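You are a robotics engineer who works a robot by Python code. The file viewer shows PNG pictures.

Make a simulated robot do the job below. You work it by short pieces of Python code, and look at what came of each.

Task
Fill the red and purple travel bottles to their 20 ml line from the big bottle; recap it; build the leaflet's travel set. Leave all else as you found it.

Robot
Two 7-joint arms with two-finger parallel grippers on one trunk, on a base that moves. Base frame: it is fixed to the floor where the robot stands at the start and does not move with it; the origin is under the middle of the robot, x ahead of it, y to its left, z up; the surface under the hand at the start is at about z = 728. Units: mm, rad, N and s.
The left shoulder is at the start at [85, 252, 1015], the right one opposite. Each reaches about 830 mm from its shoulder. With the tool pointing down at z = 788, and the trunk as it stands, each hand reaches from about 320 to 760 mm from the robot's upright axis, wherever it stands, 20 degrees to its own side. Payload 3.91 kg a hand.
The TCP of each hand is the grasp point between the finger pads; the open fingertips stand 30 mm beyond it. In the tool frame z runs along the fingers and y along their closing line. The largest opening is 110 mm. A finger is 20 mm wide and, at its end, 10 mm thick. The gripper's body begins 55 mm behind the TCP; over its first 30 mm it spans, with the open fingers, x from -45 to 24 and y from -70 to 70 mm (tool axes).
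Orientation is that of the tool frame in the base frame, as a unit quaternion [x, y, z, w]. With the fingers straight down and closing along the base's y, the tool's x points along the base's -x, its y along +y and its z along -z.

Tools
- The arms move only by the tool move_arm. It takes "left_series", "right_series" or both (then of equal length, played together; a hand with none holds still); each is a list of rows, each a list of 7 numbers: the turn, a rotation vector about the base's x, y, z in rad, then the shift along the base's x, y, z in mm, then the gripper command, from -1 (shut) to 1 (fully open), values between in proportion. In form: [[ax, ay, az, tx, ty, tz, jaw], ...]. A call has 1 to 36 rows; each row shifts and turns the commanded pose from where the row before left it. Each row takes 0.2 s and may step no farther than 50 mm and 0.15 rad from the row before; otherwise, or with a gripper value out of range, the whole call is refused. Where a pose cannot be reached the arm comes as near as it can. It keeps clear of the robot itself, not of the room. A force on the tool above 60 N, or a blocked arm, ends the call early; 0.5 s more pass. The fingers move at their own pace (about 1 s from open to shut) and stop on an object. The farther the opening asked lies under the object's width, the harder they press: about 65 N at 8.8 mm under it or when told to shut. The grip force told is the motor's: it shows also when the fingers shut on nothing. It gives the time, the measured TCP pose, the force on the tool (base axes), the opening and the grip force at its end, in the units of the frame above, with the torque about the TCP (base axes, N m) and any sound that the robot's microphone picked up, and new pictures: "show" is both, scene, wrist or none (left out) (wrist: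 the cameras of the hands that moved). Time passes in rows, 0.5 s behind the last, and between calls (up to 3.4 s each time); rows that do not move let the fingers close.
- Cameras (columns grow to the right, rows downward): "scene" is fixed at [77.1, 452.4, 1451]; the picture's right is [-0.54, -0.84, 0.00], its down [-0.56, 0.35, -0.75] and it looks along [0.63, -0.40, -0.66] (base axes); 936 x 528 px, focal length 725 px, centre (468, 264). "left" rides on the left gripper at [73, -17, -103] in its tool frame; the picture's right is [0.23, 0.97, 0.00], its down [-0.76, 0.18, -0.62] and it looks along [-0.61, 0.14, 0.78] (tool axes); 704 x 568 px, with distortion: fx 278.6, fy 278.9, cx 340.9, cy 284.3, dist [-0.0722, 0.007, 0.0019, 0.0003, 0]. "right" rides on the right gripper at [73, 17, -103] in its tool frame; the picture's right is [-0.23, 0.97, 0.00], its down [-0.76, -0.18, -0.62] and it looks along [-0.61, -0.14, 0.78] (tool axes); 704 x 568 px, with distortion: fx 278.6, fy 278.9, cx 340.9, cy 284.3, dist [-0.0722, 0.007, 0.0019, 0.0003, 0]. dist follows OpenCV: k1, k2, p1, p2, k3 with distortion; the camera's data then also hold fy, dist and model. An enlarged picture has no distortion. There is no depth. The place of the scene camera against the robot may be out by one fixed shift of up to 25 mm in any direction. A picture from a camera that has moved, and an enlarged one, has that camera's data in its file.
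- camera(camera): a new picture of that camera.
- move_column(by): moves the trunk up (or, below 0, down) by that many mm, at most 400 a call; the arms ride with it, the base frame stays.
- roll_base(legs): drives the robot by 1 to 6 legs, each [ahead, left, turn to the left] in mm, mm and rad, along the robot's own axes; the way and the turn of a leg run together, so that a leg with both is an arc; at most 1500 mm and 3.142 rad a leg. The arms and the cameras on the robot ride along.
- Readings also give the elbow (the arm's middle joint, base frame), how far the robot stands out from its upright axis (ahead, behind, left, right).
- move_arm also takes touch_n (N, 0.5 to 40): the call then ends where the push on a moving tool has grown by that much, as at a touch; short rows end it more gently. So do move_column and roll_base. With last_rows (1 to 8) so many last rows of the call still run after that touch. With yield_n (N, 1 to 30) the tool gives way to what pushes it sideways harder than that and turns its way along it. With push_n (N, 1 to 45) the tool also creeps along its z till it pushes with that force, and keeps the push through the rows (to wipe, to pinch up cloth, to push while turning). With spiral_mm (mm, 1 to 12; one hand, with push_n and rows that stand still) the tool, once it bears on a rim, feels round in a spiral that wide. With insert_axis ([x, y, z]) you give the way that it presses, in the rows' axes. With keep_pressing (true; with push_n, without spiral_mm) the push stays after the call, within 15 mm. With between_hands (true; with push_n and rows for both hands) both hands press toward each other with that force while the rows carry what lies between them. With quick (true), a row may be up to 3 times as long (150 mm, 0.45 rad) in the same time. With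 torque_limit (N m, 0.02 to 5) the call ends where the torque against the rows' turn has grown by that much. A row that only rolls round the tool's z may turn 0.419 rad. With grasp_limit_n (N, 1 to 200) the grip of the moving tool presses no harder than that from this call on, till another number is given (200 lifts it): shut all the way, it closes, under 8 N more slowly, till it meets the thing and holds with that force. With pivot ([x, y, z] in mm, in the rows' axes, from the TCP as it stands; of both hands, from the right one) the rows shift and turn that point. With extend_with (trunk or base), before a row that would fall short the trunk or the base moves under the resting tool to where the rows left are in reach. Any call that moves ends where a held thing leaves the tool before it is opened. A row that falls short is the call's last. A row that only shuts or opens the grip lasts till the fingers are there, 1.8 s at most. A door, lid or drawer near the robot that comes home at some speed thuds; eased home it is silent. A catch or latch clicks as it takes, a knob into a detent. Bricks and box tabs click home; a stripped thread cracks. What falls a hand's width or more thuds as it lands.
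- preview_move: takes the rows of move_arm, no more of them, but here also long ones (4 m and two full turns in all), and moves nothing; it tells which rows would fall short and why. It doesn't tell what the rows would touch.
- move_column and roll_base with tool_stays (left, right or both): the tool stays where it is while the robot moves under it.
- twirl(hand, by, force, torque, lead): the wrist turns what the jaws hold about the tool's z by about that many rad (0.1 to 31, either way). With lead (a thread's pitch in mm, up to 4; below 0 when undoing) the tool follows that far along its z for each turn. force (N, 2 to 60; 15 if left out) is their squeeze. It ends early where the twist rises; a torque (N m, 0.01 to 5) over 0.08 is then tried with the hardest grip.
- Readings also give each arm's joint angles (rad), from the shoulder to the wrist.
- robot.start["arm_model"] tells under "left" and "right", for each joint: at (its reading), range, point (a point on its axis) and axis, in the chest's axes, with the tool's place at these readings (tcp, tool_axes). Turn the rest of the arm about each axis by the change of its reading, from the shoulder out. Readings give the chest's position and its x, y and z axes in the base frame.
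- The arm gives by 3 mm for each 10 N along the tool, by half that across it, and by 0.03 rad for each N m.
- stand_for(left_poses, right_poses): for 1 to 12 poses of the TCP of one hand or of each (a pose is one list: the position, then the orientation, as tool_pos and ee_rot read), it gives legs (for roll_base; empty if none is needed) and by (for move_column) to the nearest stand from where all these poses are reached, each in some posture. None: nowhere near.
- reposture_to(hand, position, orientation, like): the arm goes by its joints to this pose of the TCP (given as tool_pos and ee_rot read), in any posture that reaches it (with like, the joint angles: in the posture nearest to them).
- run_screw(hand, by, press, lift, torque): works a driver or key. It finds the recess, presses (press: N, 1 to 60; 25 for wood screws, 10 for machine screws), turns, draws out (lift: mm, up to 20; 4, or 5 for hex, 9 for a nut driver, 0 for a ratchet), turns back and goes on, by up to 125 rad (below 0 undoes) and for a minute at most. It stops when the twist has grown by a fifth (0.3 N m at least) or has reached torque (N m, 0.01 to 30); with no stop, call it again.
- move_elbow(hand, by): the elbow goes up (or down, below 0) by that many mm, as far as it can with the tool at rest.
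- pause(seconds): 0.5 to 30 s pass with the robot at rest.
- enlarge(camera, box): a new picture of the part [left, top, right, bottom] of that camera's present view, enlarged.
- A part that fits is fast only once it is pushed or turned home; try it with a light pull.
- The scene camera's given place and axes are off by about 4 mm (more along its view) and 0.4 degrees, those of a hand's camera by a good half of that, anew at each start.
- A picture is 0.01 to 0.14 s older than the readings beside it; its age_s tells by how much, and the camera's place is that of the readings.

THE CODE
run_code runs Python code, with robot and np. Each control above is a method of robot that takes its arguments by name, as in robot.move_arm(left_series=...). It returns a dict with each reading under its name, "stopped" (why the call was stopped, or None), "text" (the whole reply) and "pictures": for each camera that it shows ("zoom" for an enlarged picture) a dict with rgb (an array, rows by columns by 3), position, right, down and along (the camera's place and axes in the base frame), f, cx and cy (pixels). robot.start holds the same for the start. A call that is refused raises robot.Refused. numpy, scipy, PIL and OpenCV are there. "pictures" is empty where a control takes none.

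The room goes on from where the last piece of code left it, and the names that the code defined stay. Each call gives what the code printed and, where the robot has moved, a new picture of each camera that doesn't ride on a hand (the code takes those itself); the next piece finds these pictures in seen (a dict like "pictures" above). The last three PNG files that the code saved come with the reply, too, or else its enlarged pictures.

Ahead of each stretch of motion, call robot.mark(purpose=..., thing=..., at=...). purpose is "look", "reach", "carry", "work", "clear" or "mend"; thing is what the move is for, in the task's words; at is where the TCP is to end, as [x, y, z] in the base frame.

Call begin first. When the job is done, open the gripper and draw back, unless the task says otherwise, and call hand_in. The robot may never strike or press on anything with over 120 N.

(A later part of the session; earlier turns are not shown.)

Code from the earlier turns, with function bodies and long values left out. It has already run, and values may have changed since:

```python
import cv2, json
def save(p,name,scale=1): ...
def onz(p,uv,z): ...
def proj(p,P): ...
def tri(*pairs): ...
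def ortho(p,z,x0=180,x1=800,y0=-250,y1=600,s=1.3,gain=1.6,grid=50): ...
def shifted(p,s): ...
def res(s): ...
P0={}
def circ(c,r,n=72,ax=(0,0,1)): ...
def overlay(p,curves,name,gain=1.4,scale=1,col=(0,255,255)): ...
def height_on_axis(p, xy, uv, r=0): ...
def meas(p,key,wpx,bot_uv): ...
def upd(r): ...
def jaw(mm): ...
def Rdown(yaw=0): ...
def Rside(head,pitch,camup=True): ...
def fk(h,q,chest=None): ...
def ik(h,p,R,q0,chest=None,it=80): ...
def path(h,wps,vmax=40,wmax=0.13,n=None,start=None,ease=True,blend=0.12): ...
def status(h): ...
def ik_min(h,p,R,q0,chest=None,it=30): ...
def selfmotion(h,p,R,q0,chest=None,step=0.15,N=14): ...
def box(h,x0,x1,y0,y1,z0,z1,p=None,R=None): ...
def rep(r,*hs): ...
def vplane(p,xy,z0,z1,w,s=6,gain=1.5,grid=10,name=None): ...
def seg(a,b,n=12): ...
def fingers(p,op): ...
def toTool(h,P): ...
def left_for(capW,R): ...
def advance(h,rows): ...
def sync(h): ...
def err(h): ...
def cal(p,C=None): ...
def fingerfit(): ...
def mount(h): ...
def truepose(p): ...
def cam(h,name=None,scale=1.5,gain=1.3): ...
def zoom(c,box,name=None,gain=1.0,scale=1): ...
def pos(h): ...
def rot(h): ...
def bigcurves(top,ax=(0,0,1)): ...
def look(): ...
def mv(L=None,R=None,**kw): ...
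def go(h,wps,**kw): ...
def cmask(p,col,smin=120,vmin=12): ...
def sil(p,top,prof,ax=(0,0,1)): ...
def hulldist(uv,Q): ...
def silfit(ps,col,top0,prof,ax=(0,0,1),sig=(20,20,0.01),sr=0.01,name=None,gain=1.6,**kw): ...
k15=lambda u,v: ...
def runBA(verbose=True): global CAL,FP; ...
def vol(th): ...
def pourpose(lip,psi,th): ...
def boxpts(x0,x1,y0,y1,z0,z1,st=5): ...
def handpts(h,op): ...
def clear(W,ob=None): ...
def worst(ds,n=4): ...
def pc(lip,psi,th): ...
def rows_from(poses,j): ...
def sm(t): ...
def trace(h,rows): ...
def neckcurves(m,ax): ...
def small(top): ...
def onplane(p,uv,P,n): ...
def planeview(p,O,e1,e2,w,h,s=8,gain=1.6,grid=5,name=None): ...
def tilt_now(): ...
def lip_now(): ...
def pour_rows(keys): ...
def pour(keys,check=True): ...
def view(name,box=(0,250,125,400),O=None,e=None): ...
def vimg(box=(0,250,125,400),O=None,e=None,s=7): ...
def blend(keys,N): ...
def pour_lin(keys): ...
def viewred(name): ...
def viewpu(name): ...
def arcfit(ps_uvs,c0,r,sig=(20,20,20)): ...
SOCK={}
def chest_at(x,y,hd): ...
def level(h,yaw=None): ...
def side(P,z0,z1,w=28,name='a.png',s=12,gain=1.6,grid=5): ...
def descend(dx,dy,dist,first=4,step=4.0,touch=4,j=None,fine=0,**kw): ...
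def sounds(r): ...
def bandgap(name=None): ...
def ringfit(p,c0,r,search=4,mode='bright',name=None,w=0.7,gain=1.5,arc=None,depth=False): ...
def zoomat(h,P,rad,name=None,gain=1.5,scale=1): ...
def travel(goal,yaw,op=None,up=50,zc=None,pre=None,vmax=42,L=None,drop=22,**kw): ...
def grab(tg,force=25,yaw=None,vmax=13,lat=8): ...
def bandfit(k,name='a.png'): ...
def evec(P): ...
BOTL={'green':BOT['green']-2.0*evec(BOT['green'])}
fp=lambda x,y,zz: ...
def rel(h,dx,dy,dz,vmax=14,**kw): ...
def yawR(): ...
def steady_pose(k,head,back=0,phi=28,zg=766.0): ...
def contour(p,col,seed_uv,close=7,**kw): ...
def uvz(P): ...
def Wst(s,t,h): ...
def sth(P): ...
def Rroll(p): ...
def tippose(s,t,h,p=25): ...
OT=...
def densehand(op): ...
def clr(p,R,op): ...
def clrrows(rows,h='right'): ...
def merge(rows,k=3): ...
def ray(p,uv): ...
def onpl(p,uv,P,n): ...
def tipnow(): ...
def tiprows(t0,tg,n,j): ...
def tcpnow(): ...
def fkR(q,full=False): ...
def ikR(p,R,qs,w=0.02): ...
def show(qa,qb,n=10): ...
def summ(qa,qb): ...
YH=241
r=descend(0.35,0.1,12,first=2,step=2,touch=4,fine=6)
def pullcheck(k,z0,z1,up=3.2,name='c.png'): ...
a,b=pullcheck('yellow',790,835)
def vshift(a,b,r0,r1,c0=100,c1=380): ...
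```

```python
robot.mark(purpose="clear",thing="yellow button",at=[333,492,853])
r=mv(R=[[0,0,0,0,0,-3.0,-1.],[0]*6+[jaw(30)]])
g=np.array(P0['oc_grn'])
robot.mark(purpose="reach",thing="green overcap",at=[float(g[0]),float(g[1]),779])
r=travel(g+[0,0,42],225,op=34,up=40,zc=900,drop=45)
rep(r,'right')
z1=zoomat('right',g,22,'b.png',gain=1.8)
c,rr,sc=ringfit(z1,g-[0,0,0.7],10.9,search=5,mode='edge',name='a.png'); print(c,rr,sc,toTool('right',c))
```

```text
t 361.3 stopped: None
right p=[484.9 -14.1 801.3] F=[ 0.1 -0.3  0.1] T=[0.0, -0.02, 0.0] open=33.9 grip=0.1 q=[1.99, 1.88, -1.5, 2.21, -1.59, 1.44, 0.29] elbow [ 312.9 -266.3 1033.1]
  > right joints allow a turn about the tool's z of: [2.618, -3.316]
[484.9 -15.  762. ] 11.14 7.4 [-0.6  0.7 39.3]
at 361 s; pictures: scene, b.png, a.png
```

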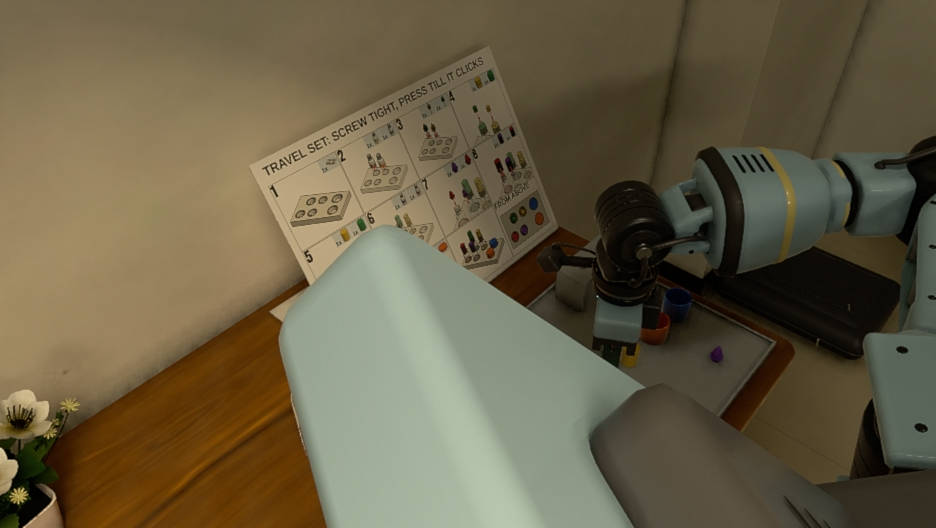

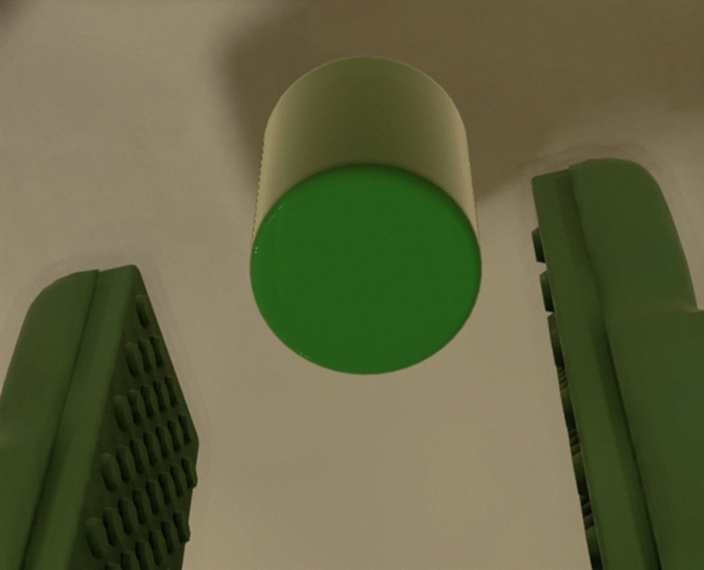

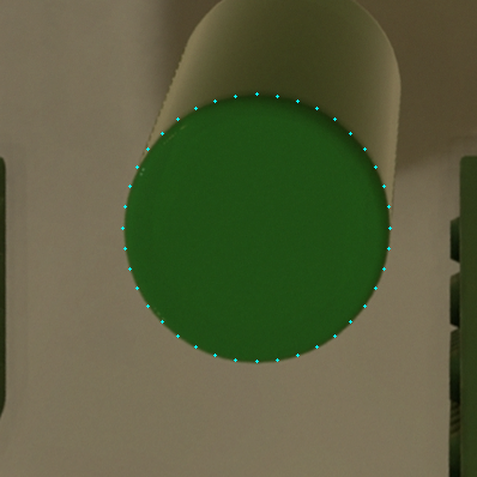

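```python
r=grab(np.r_[c[:2],777.0],25)
robot.mark(purpose="carry",thing="green overcap",at=[315.5,535,851])
r=travel(np.r_[SOCK['green'][:2]+[0.5,0.5],882],YH,up=70,zc=925,drop=18)
rep(r,'right')
zl,e,im=side(np.r_[BOTL['green'][:2],830],803,858,w=20,name='a.png',s=15)
z=zoomat('right',np.r_[SOCK['green'][:2],828],24,'b.png',gain=1.8,scale=1.3)
```

```text
grab right p=[484.7 -15.6 778.4] F=[-0.1  0.4  0.8] T=[0.01, 0.04, -0.01] open=21.7 grip=16.9 q=[2.0, 1.87, -1.6, 2.2, -1.64, 1.38, 0.3] None
t 367.5 stopped: None
right p=[313.8 536.2 885.3] F=[ 0.   0.8 -0.3] T=[0.02, 0.0, -0.02] open=21.5 grip=25.0 q=[2.22, 0.11, -1.45, 1.31, -1.57, 1.7, 0.88] elbow [ 396.9  239.2 1033.5]
  > right joints allow a turn about the tool's z of: [2.094, -3.84]
at 367 s; pictures: scene, a.png, b.png
```

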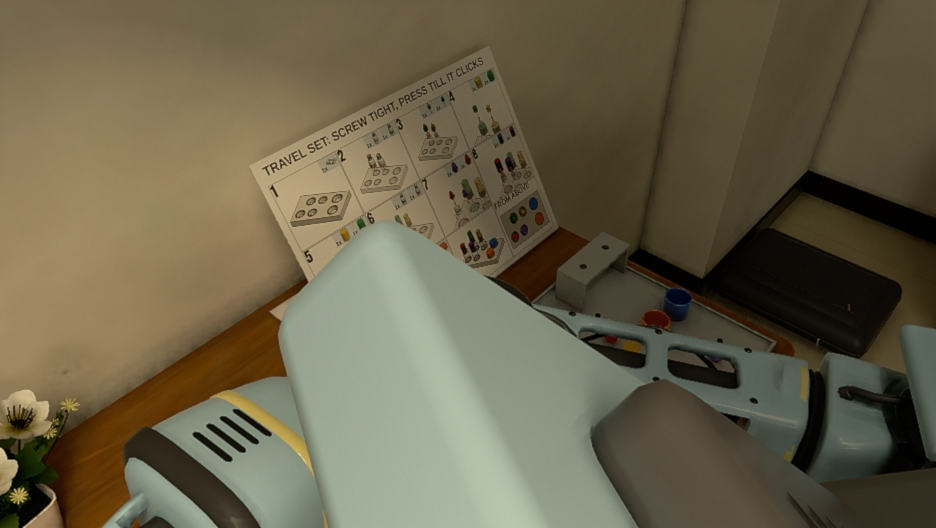

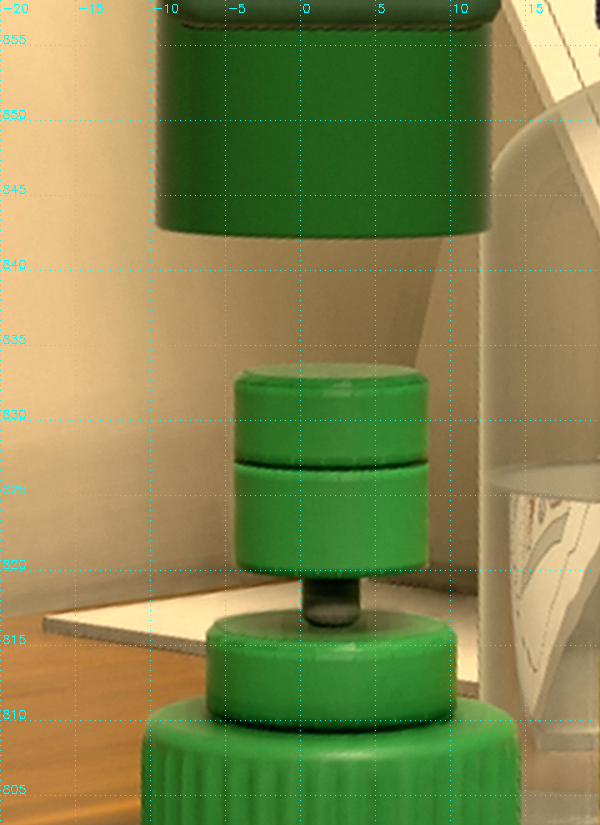

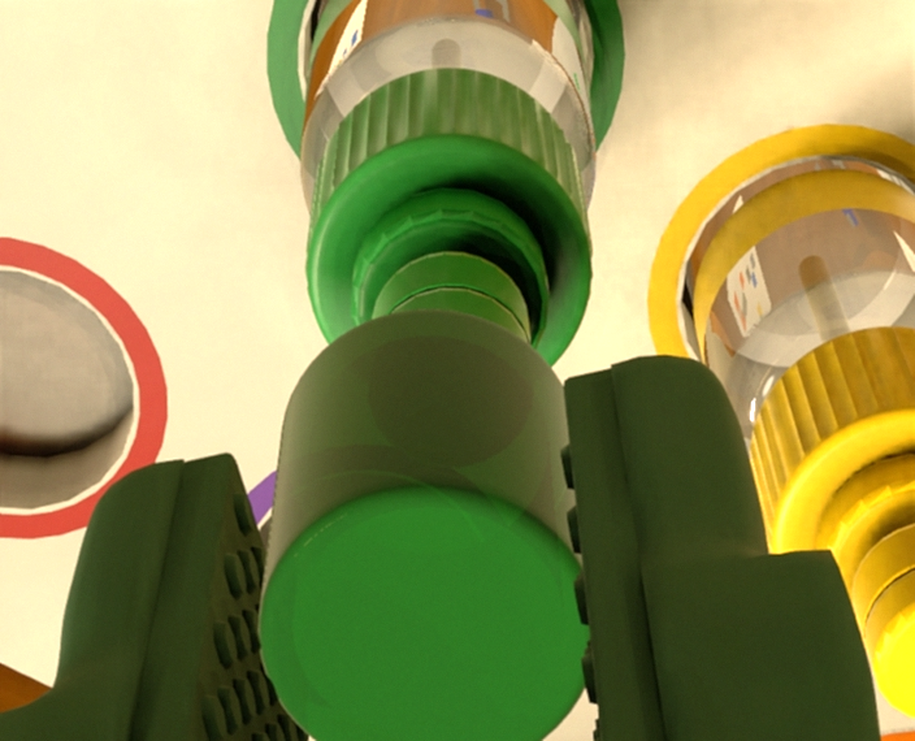

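```python
r=descend(-0.5,1.6,23.5,first=6,step=5,touch=3)
zl,e,im=side(np.r_[BOTL['green'][:2],830],803,845,w=20,name='a.png',s=15)
z=zoomat('right',np.r_[SOCK['green'][:2],818],22,'b.png',gain=1.8,scale=1.3)
```

```text
went down 25.1 | F [0.5 0.8 0.2] | no touch | []
at 369 s; pictures: scene, a.png, b.png
```

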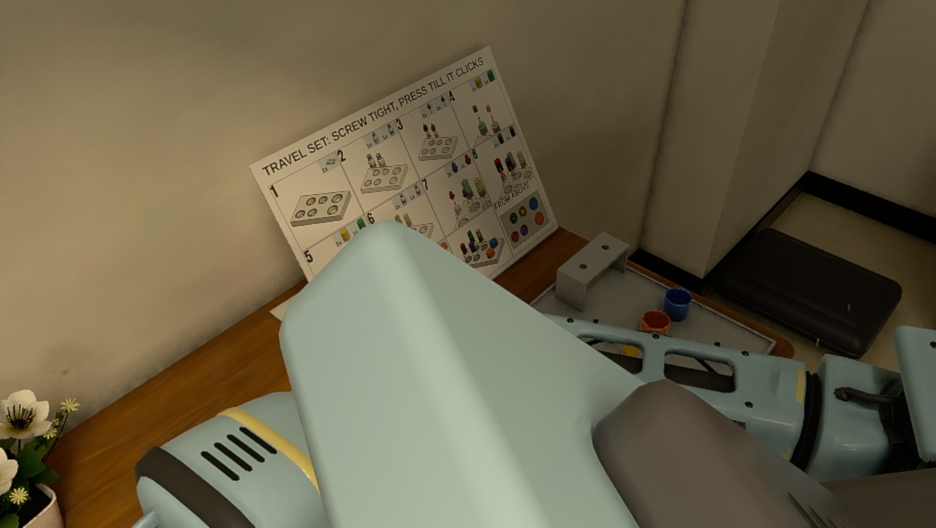

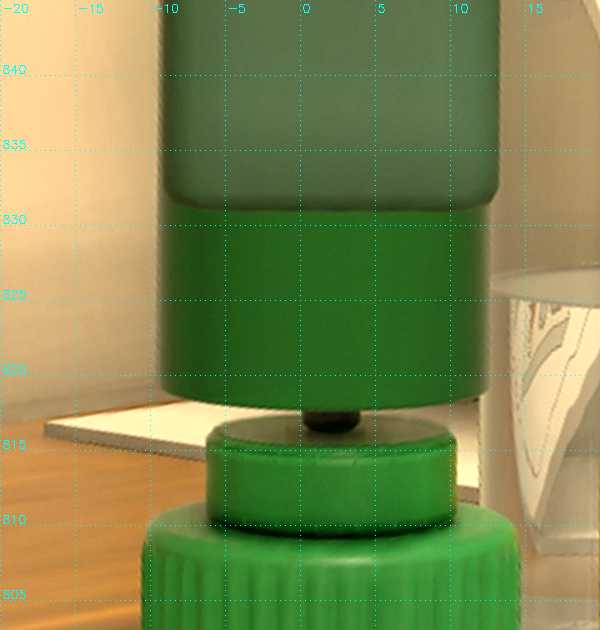

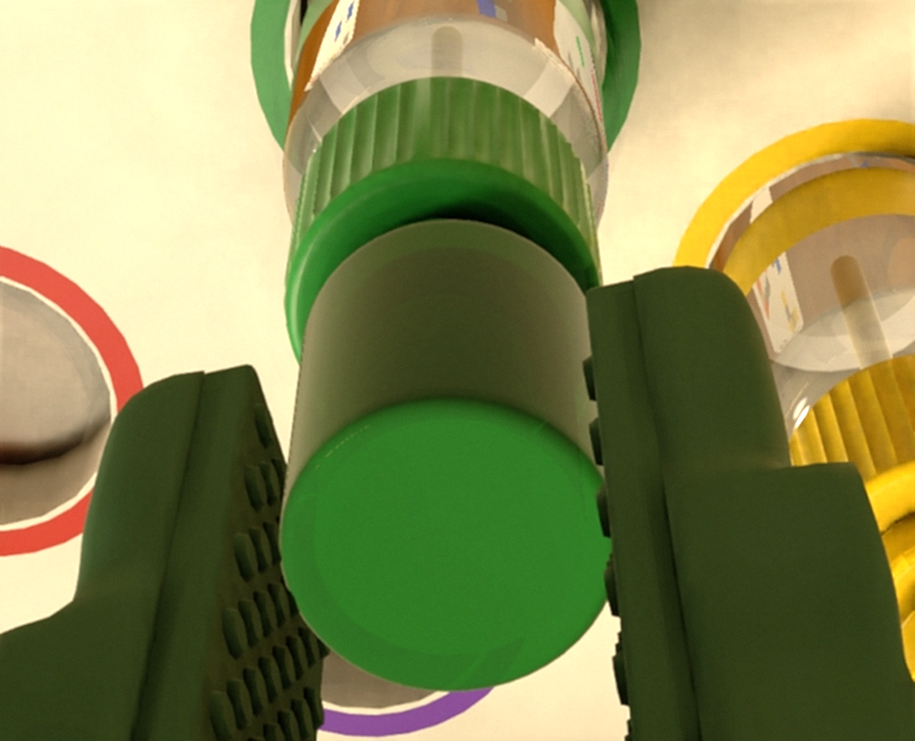

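```python
robot.mark(purpose="work",thing="green overcap",at=[315.5,535,851])
r=descend(-0.5,0,13,first=1.5,step=2,touch=7,fine=7.5)
rep(r,'right')
zl,e,im=side(np.r_[BOTL['green'][:2],830],803,845,w=20,name='a.png',s=15)
```

```text
went down 7.9 | F [-0.5  0.   0.2] | stopped in row 9 (right hand): the force | ['heard: snap']
t 371.5 stopped: stopped in row 9 (right hand): the force on the tool changed by as much as was asked; the commanded pose now lies on the row's line, as far along as the tool got
right p=[316.1 534.3 852.2] F=[-0.5  0.   0.2] T=[0.0, -0.01, 0.01] open=21.5 grip=24.8 q=[2.16, 0.13, -1.48, 1.33, -1.61, 1.66, 0.88] elbow [ 399.8  241.6 1014.7]
  > right joints allow a turn about the tool's z of: [2.094, -3.84]
  > heard: snap
  > stopped in row 9 (right hand): the force on the tool changed by as much as was asked; the commanded pose now lies on the row's line, as far along as the tool got
at 372 s; pictures: scene, a.png
```

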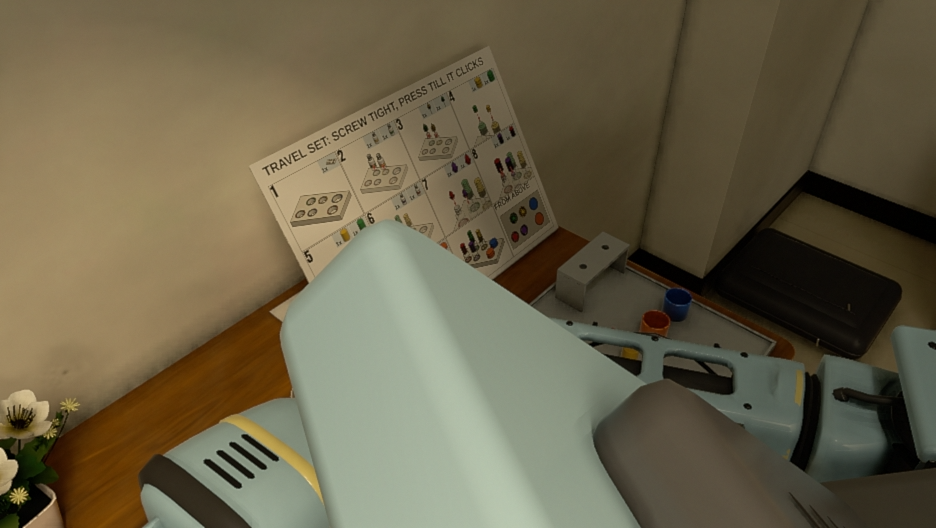

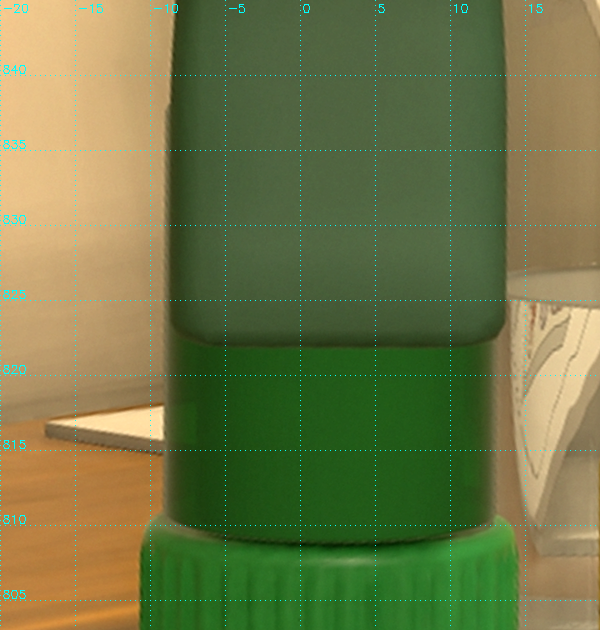

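```python
a,b=pullcheck('green',775,830)
sh=vshift(a,b,280,520,130,390); print(sh)
if sh[1]>1.5:
    robot.mark(purpose="clear",thing="green overcap",at=[316,534.5,852])
    r=mv(R=[[0,0,0,0,0,-sh[1]-0.1,-1.],[0]*6+[jaw(34)]])
    g=np.array(P0['oc_yel'])
    robot.mark(purpose="reach",thing="yellow overcap",at=[float(g[0]),float(g[1]),778])
    r=travel(g+[1,0,44],222,op=34,up=40,zc=900,drop=45)
    rep(r,'right')
    z1=zoomat('right',g,30,'b.png',gain=1.8)
    c,rr,sc=ringfit(z1,g-[0,0,1.2],11.1,search=5,mode='edge',name='a.png'); print(c,rr,sc,toTool('right',c))
```

```text
pull right p=[316.6 533.1 853.9] F=[-0.1  0.8  0. ] T=[0.06, 0.0, -0.02] open=21.5 grip=24.8 q=[2.17, 0.13, -1.48, 1.33, -1.61, 1.66, 0.88] []
(np.float64(4.728611111111111), 2.6666666666666665)
t 377.5 stopped: None
right p=[498.4 -67.8 808.4] F=[-0.8  0.8 -0.6] T=[0.0, 0.02, -0.03] open=33.8 grip=0.1 q=[2.03, 1.99, -1.53, 2.13, -1.57, 1.46, 0.15] elbow [ 285.  -283.4 1033.5]
  > right joints allow a turn about the tool's z of: [2.793, -3.142]
[499.  -68.5 762.5] 11.2 5.5 [ 0.2  0.9 45.9]
at 378 s; pictures: scene, c.png, b.png, a.png
```

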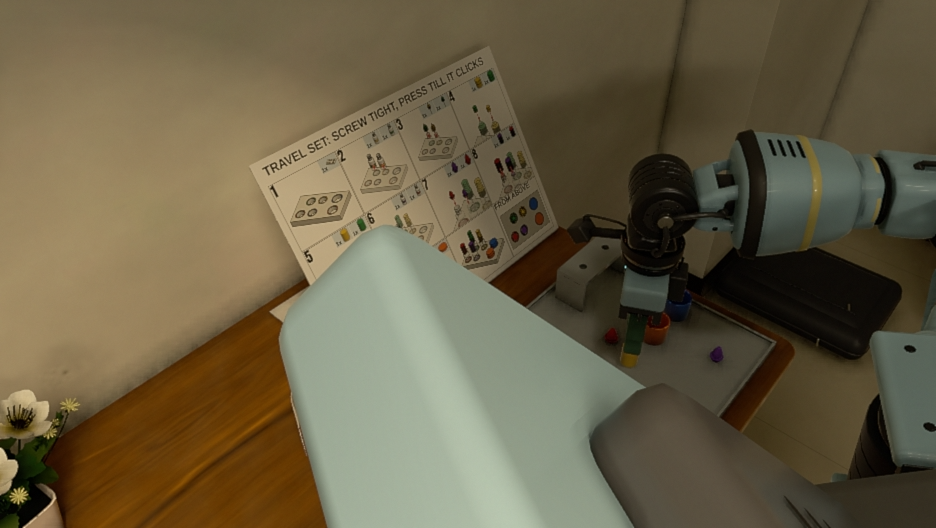

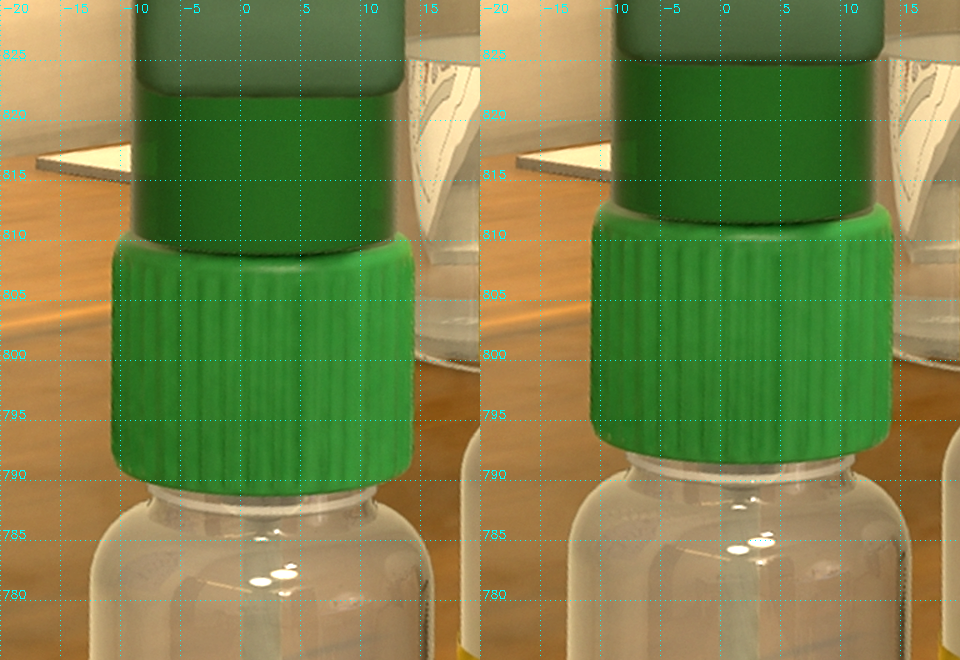

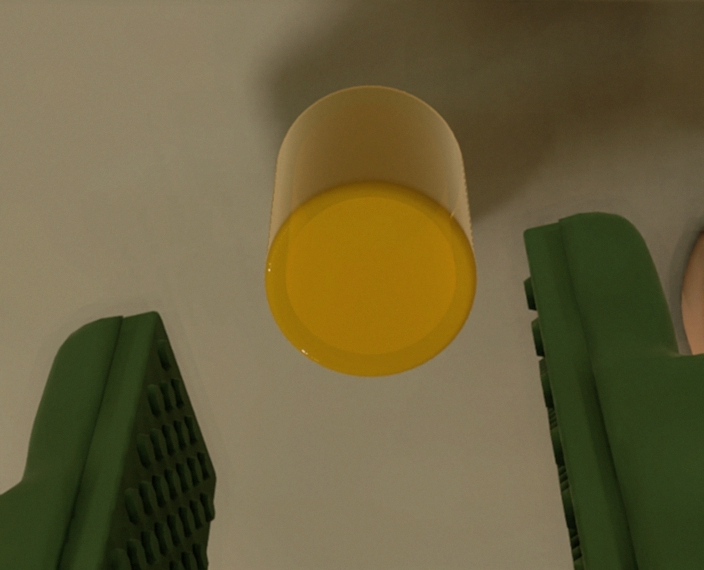

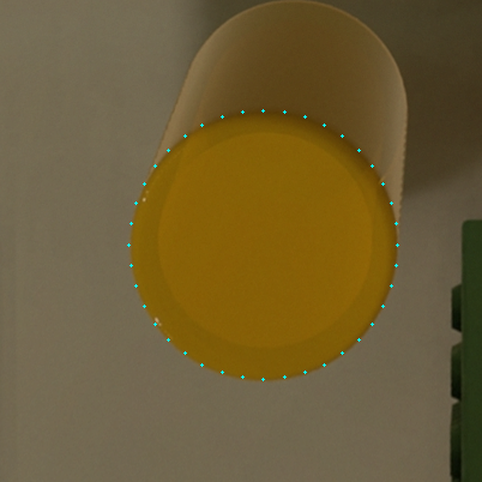

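```python
OT.pop('oc_g',None); OT.pop('oc_y',None)
w=worst([clr(np.r_[c[:2],778],Rdown(222),34)],3); print(w); assert w[0][1]>3
r=grab(np.r_[c[:2],778.0],25)
robot.mark(purpose="carry",thing="yellow overcap",at=[330.5,487,851])
r=travel(np.r_[SOCK['yellow'][:2]+[2,-0.5],881],YH,up=70,zc=925,drop=18)
rep(r,'right')
zl,e,im=side(np.r_[BOTL['yellow'][:2],830],803,858,w=20,name='a.png',s=15)
z=zoomat('right',np.r_[SOCK['yellow'][:2],828],24,'b.png',gain=1.8,scale=1.3)
```

```text
[('jar_or', 6.4), ('dr_red', 8.5), ('floor', 12.7)]
grab right p=[499.3 -67.4 778.8] F=[-1.1 -0.4  0.5] T=[0.03, -0.05, 0.01] open=21.5 grip=24.3 q=[2.03, 1.98, -1.63, 2.12, -1.62, 1.37, 0.16] None
t 384.0 stopped: None
right p=[329.2 487.8 878.5] F=[-0.2  0.2  1. ] T=[0.02, -0.01, -0.02] open=21.5 grip=23.3 q=[2.2, 0.27, -1.45, 1.52, -1.56, 1.7, 0.94] elbow [ 430.7  198.2 1031.6]
  > right joints allow a turn about the tool's z of: [2.094, -3.84]
at 384 s; pictures: scene, a.png, b.png
```

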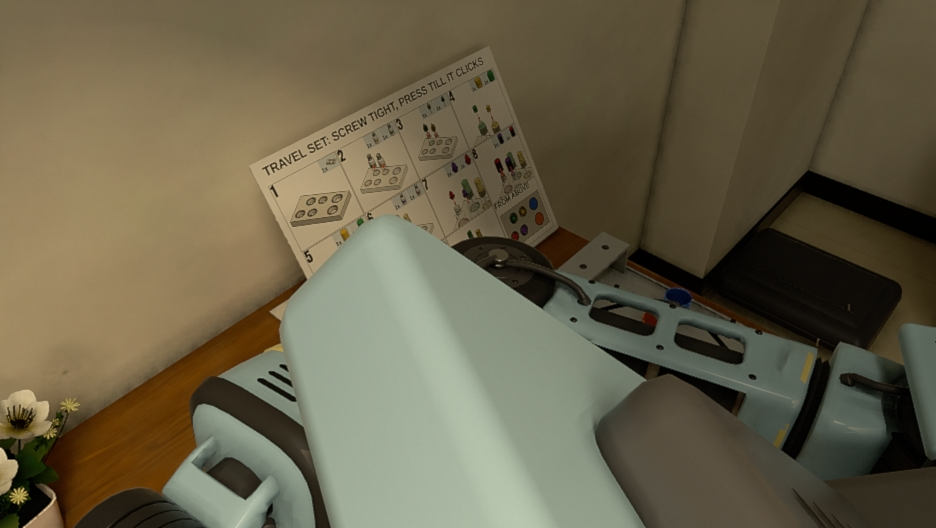

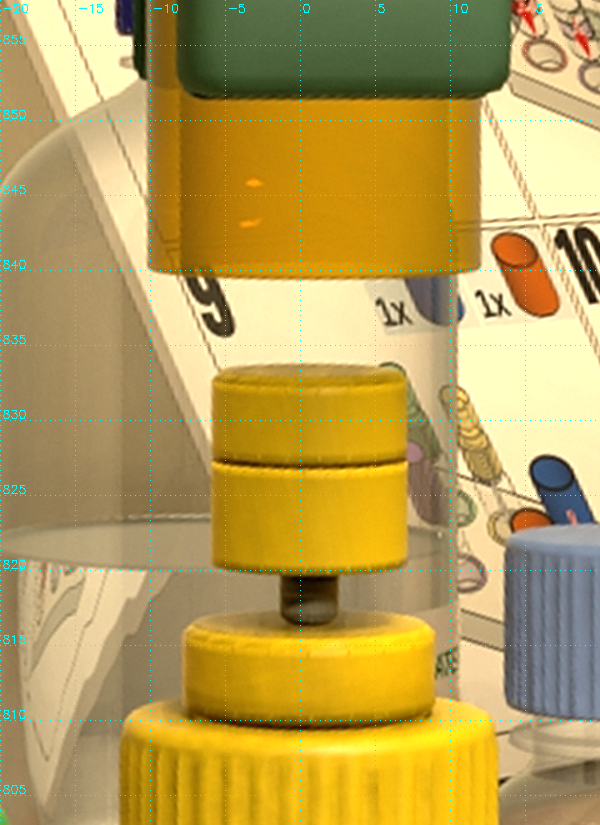

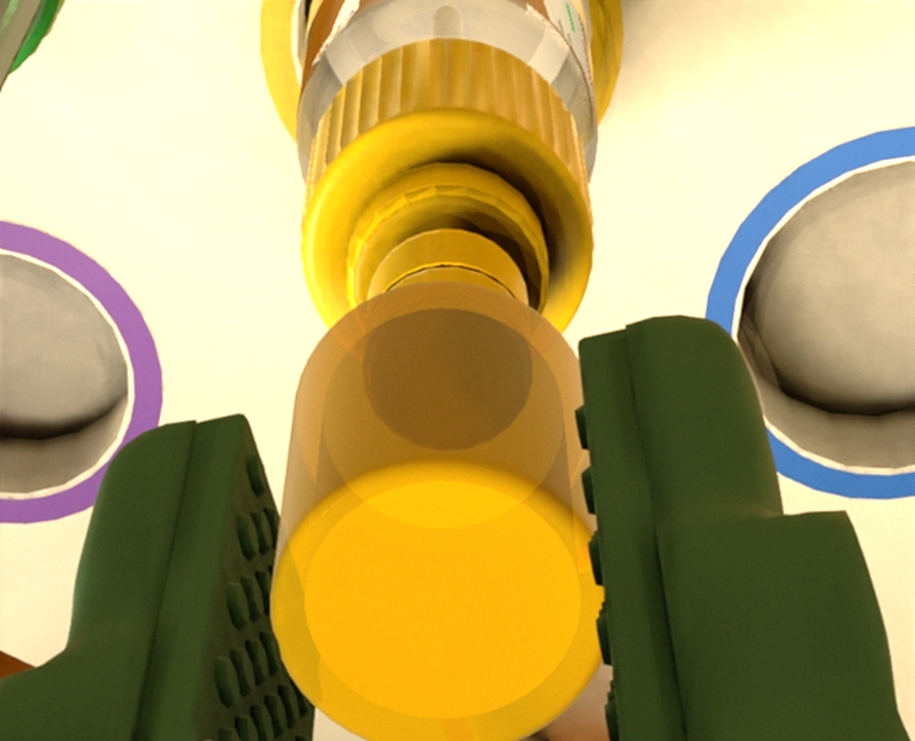

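```python
robot.mark(purpose="work",thing="yellow overcap",at=[329.5,487.8,849])
r=descend(0.4,0.2,35,first=4,step=5,touch=7,fine=12)
rep(r,'right')
zl,e,im=side(np.r_[BOTL['yellow'][:2],830],803,845,w=20,name='a.png',s=15)
```

```text
went down 29.7 | F [ 0.1 -0.1  0.9] | stopped in row 14 (right hand): the forc | ['heard: snap']
t 387.6 stopped: stopped in row 14 (right hand): the force on the tool changed by as much as was asked; the commanded pose now lies on the row's line, as far along as the tool got
right p=[331.3 486.8 848.8] F=[ 0.1 -0.1  0.9] T=[-0.01, -0.02, 0.0] open=21.5 grip=24.1 q=[2.15, 0.28, -1.48, 1.53, -1.6, 1.66, 0.93] elbow [ 431.7  192.6 1015.7]
  > right joints allow a turn about the tool's z of: [2.094, -3.84]
  > heard: snap
  > stopped in row 14 (right hand): the force on the tool changed by as much as was asked; the commanded pose now lies on the row's line, as far along as the tool got
at 388 s; pictures: scene, a.png
```

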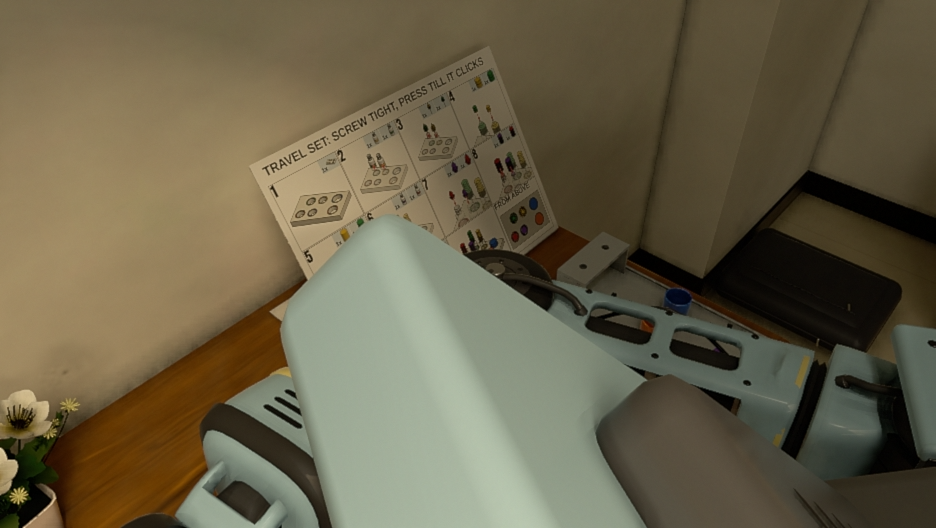

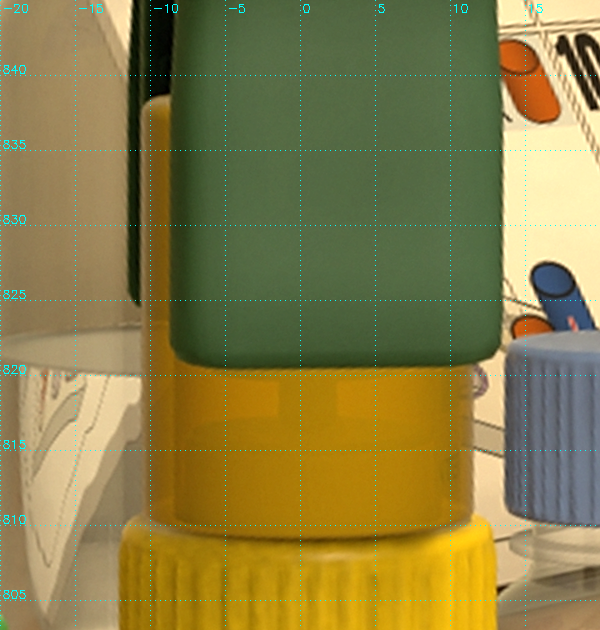

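```python
a,b=pullcheck('yellow',775,830)
sh=vshift(a,b,280,520,110,380); print(sh)
if sh[1]>1.5:
    robot.mark(purpose="clear",thing="yellow overcap",at=[331,487,849])
    r=mv(R=[[0,0,0,0,0,-sh[1]-0.1,-1.],[0]*6+[jaw(36)]])
    g=np.array(P0['b_purple_top'])
    robot.mark(purpose="reach",thing="purple travel bottle",at=[float(g[0]),float(g[1]),796])
    r=travel(g+[0,0,45],225,op=38,up=40,zc=900,drop=22)
    rep(r,'right')
    z1=zoomat('right',g-[0,0,10],32,'b.png',gain=1.6)
    c,rr,sc=ringfit(z1,g,9.3,search=5,name='a.png'); print(c,rr,sc,toTool('right',c))
```

```text
pull right p=[330.6 487.1 853.8] F=[-0.2  0.1 -1. ] T=[0.05, -0.01, -0.03] open=21.5 grip=23.1 q=[2.16, 0.28, -1.48, 1.53, -1.59, 1.66, 0.94] []
(np.float64(13.061198559670782), 3.3333333333333335)
t 392.4 stopped: None
right p=[561.3 138.7 846.6] F=[-0.5 -0.4 -0.1] T=[0.0, 0.03, -0.02] open=38.5 grip=0.0 q=[2.04, 1.34, -1.36, 1.85, -1.58, 1.66, 0.48] elbow [ 439.6 -142.5 1012.6]
  > right joints allow a turn about the tool's z of: [2.443, -3.491]
[561.3 138.2 802.4] 9.36 4.6 [-0.   0.3 44.2]
at 392 s; pictures: scene, c.png, b.png, a.png
```

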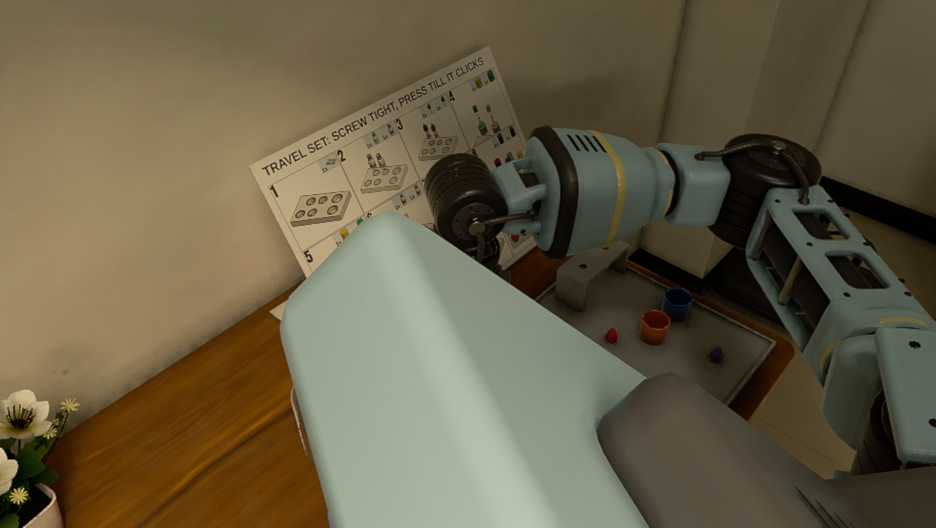

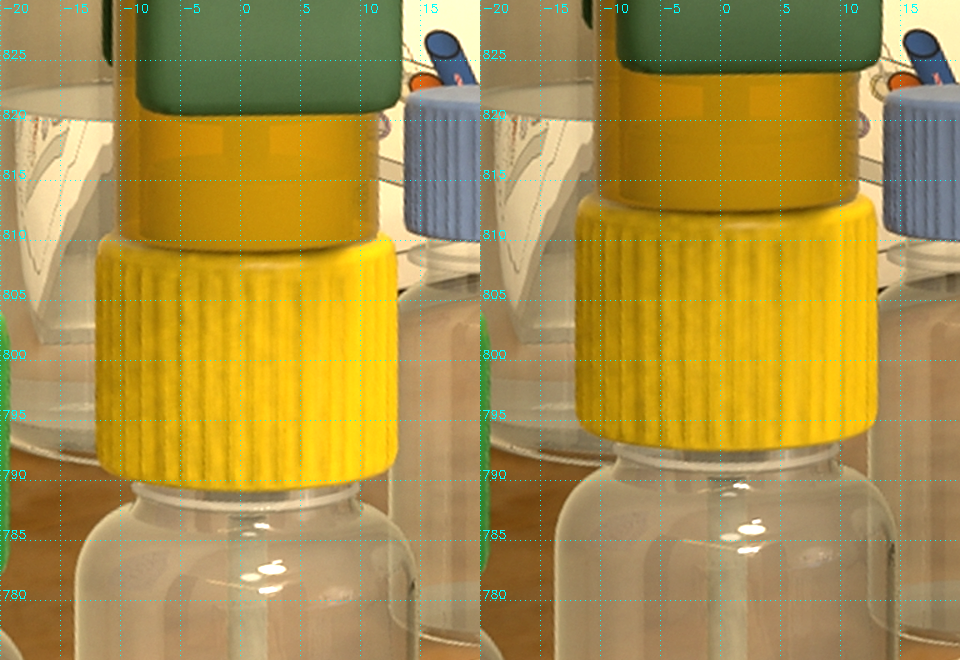

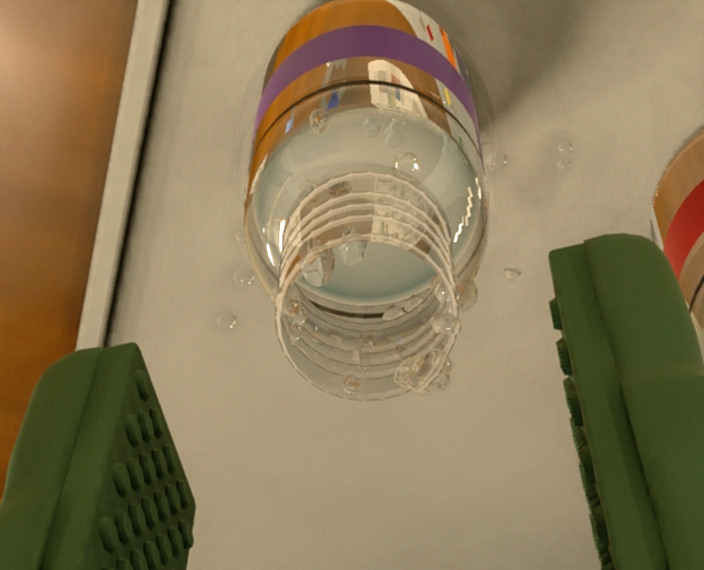

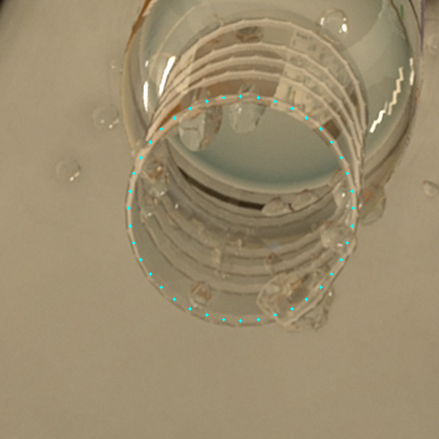

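```python
r=grab(c+[0,0,-7],25)
robot.mark(purpose="carry",thing="purple travel bottle",at=[265.5,493.5,795])
r=travel(SOCK['purple']+[0.5,0,70],YH,up=80,zc=908,drop=66,vmax=34)
rep(r,'right')
def sockview(k,r_=19.45):
    z=zoomat('right',SOCK[k]+[0,0,8],36,'b.png',gain=1.3)
    c,rr,sc=ringfit(z,SOCK[k]-[0,0,1.5],r_,search=6,mode='edge',arc=(-20,185),name='c.png',gain=1.2); print('socket',c,rr,sc,'tool',z['tR'].inv().apply(c-z['tp']))
    c2=z['position']+(c-z['position'])*r_/rr; print('by size',c2,z['tR'].inv().apply(c2-z['tp']))
    return z,c
z,cs=sockview('purple')
zl,e,im=side(BOTL['purple'],738,800,w=26,name='a.png',s=13,gain=1.3); print(rot('right').inv().apply(e).round(2))
```

```text
grab right p=[559.8 139.7 796.3] F=[0.2 0.3 0.4] T=[-0.04, -0.01, 0.03] open=28.0 grip=23.3 q=[1.99, 1.34, -1.46, 1.85, -1.63, 1.52, 0.48] None
t 399.3 stopped: None
right p=[267.5 492.9 819.9] F=[ 0.1 -0.2  0.4] T=[0.0, -0.01, -0.03] open=28.0 grip=23.3 q=[2.1, 0.19, -1.5, 1.61, -1.64, 1.62, 1.09] elbow [413.3 220.4 996.1]
  > right joints allow a turn about the tool's z of: [1.92, -4.014]
socket [266.2 495.4 748.9] 19.33 8.7 tool [ 1.7 -1.9 71. ]
by size [265.9 495.1 747.8] [ 1.2 -2.  72.1]
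[-1.  -0.2  0. ]
at 399 s; pictures: scene, b.png, c.png, a.png
```

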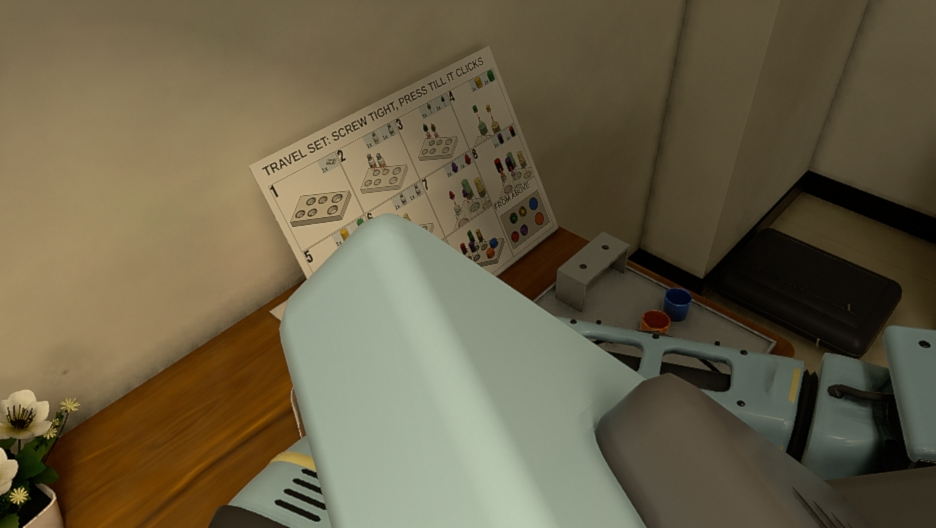

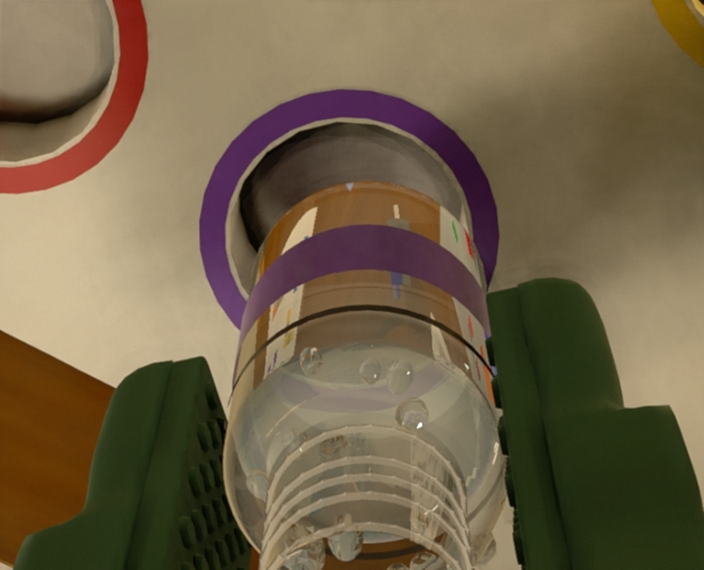

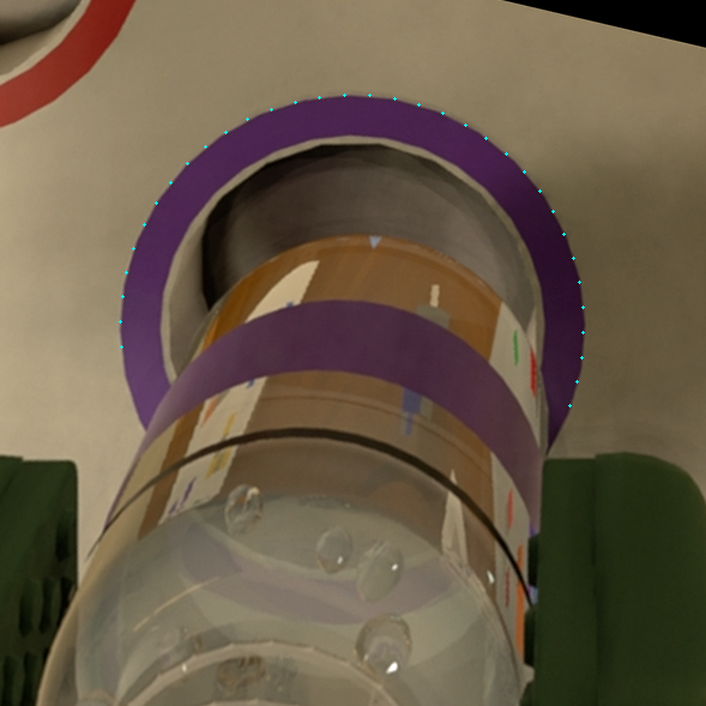

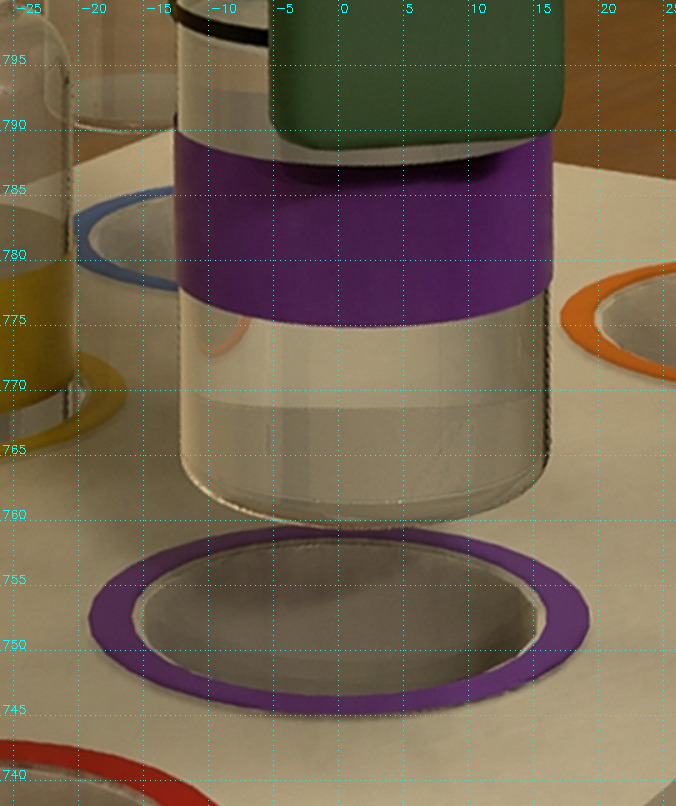

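```python
r=descend(2.3,-1.3,30,first=5,step=4.5,fine=8,touch=4)
rep(r,'right')
zl,e,im=side(BOTL['purple'],738,812,w=26,name='a.png',s=11,gain=1.5)
```

```text
went down 24.9 | F [-0.2 -0.3  0.5] | stopped in row 10 (right hand): the forc | []
t 401.7 stopped: stopped in row 10 (right hand): the force on the tool changed by as much as was asked; the commanded pose now lies on the row's line, as far along as the tool got
right p=[266.3 496.  795.1] F=[-0.2 -0.3  0.5] T=[0.0, 0.01, -0.01] open=28.0 grip=23.7 q=[2.08, 0.18, -1.55, 1.59, -1.66, 1.57, 1.09] elbow [408.4 222.7 992.7]
  > right joints allow a turn about the tool's z of: [1.92, -4.014]
  > stopped in row 10 (right hand): the force on the tool changed by as much as was asked; the commanded pose now lies on the row's line, as far along as the tool got
at 402 s; pictures: scene, a.png
```

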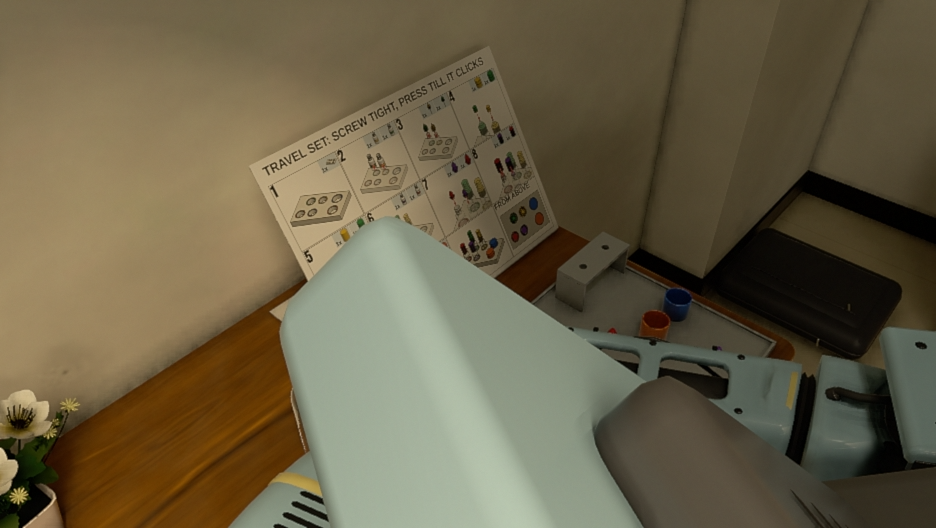

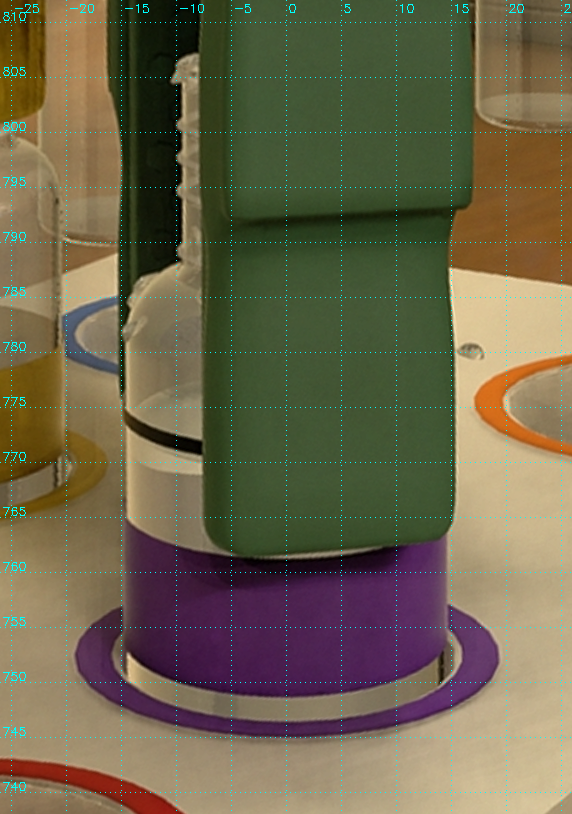

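```python
g=np.array(P0['b_red_top'])+[1.5,-0.5,0]
robot.mark(purpose="reach",thing="red travel bottle",at=[float(g[0]),float(g[1]),796])
r=travel(g+[0,0,45],225,op=38,up=80,zc=900,drop=22,pre=[[0]*6+[jaw(38)]]*2)
rep(r,'right')
z1=zoomat('right',g-[0,0,10],32,'b.png',gain=1.6)
c,rr,sc=ringfit(z1,g,9.3,search=5,name='c.png'); print(c,rr,sc,toTool('right',c))
zl,e,im=side(BOTL['purple'],738,815,w=26,name='a.png',s=11,gain=1.5)
```

```text
t 406.4 stopped: None
right p=[576.4  81.4 847.9] F=[ 0.4  0.3 -0.5] T=[-0.01, -0.01, -0.02] open=38.1 grip=0.0 q=[2.06, 1.48, -1.38, 1.84, -1.57, 1.65, 0.32] elbow [ 412.8 -177.8 1016.4]
  > right joints allow a turn about the tool's z of: [2.618, -3.316]
[575.5  83.5 802.9] 9.39 5.6 [ 0.6 -2.3 45. ]
at 406 s; pictures: scene, b.png, c.png, a.png
```

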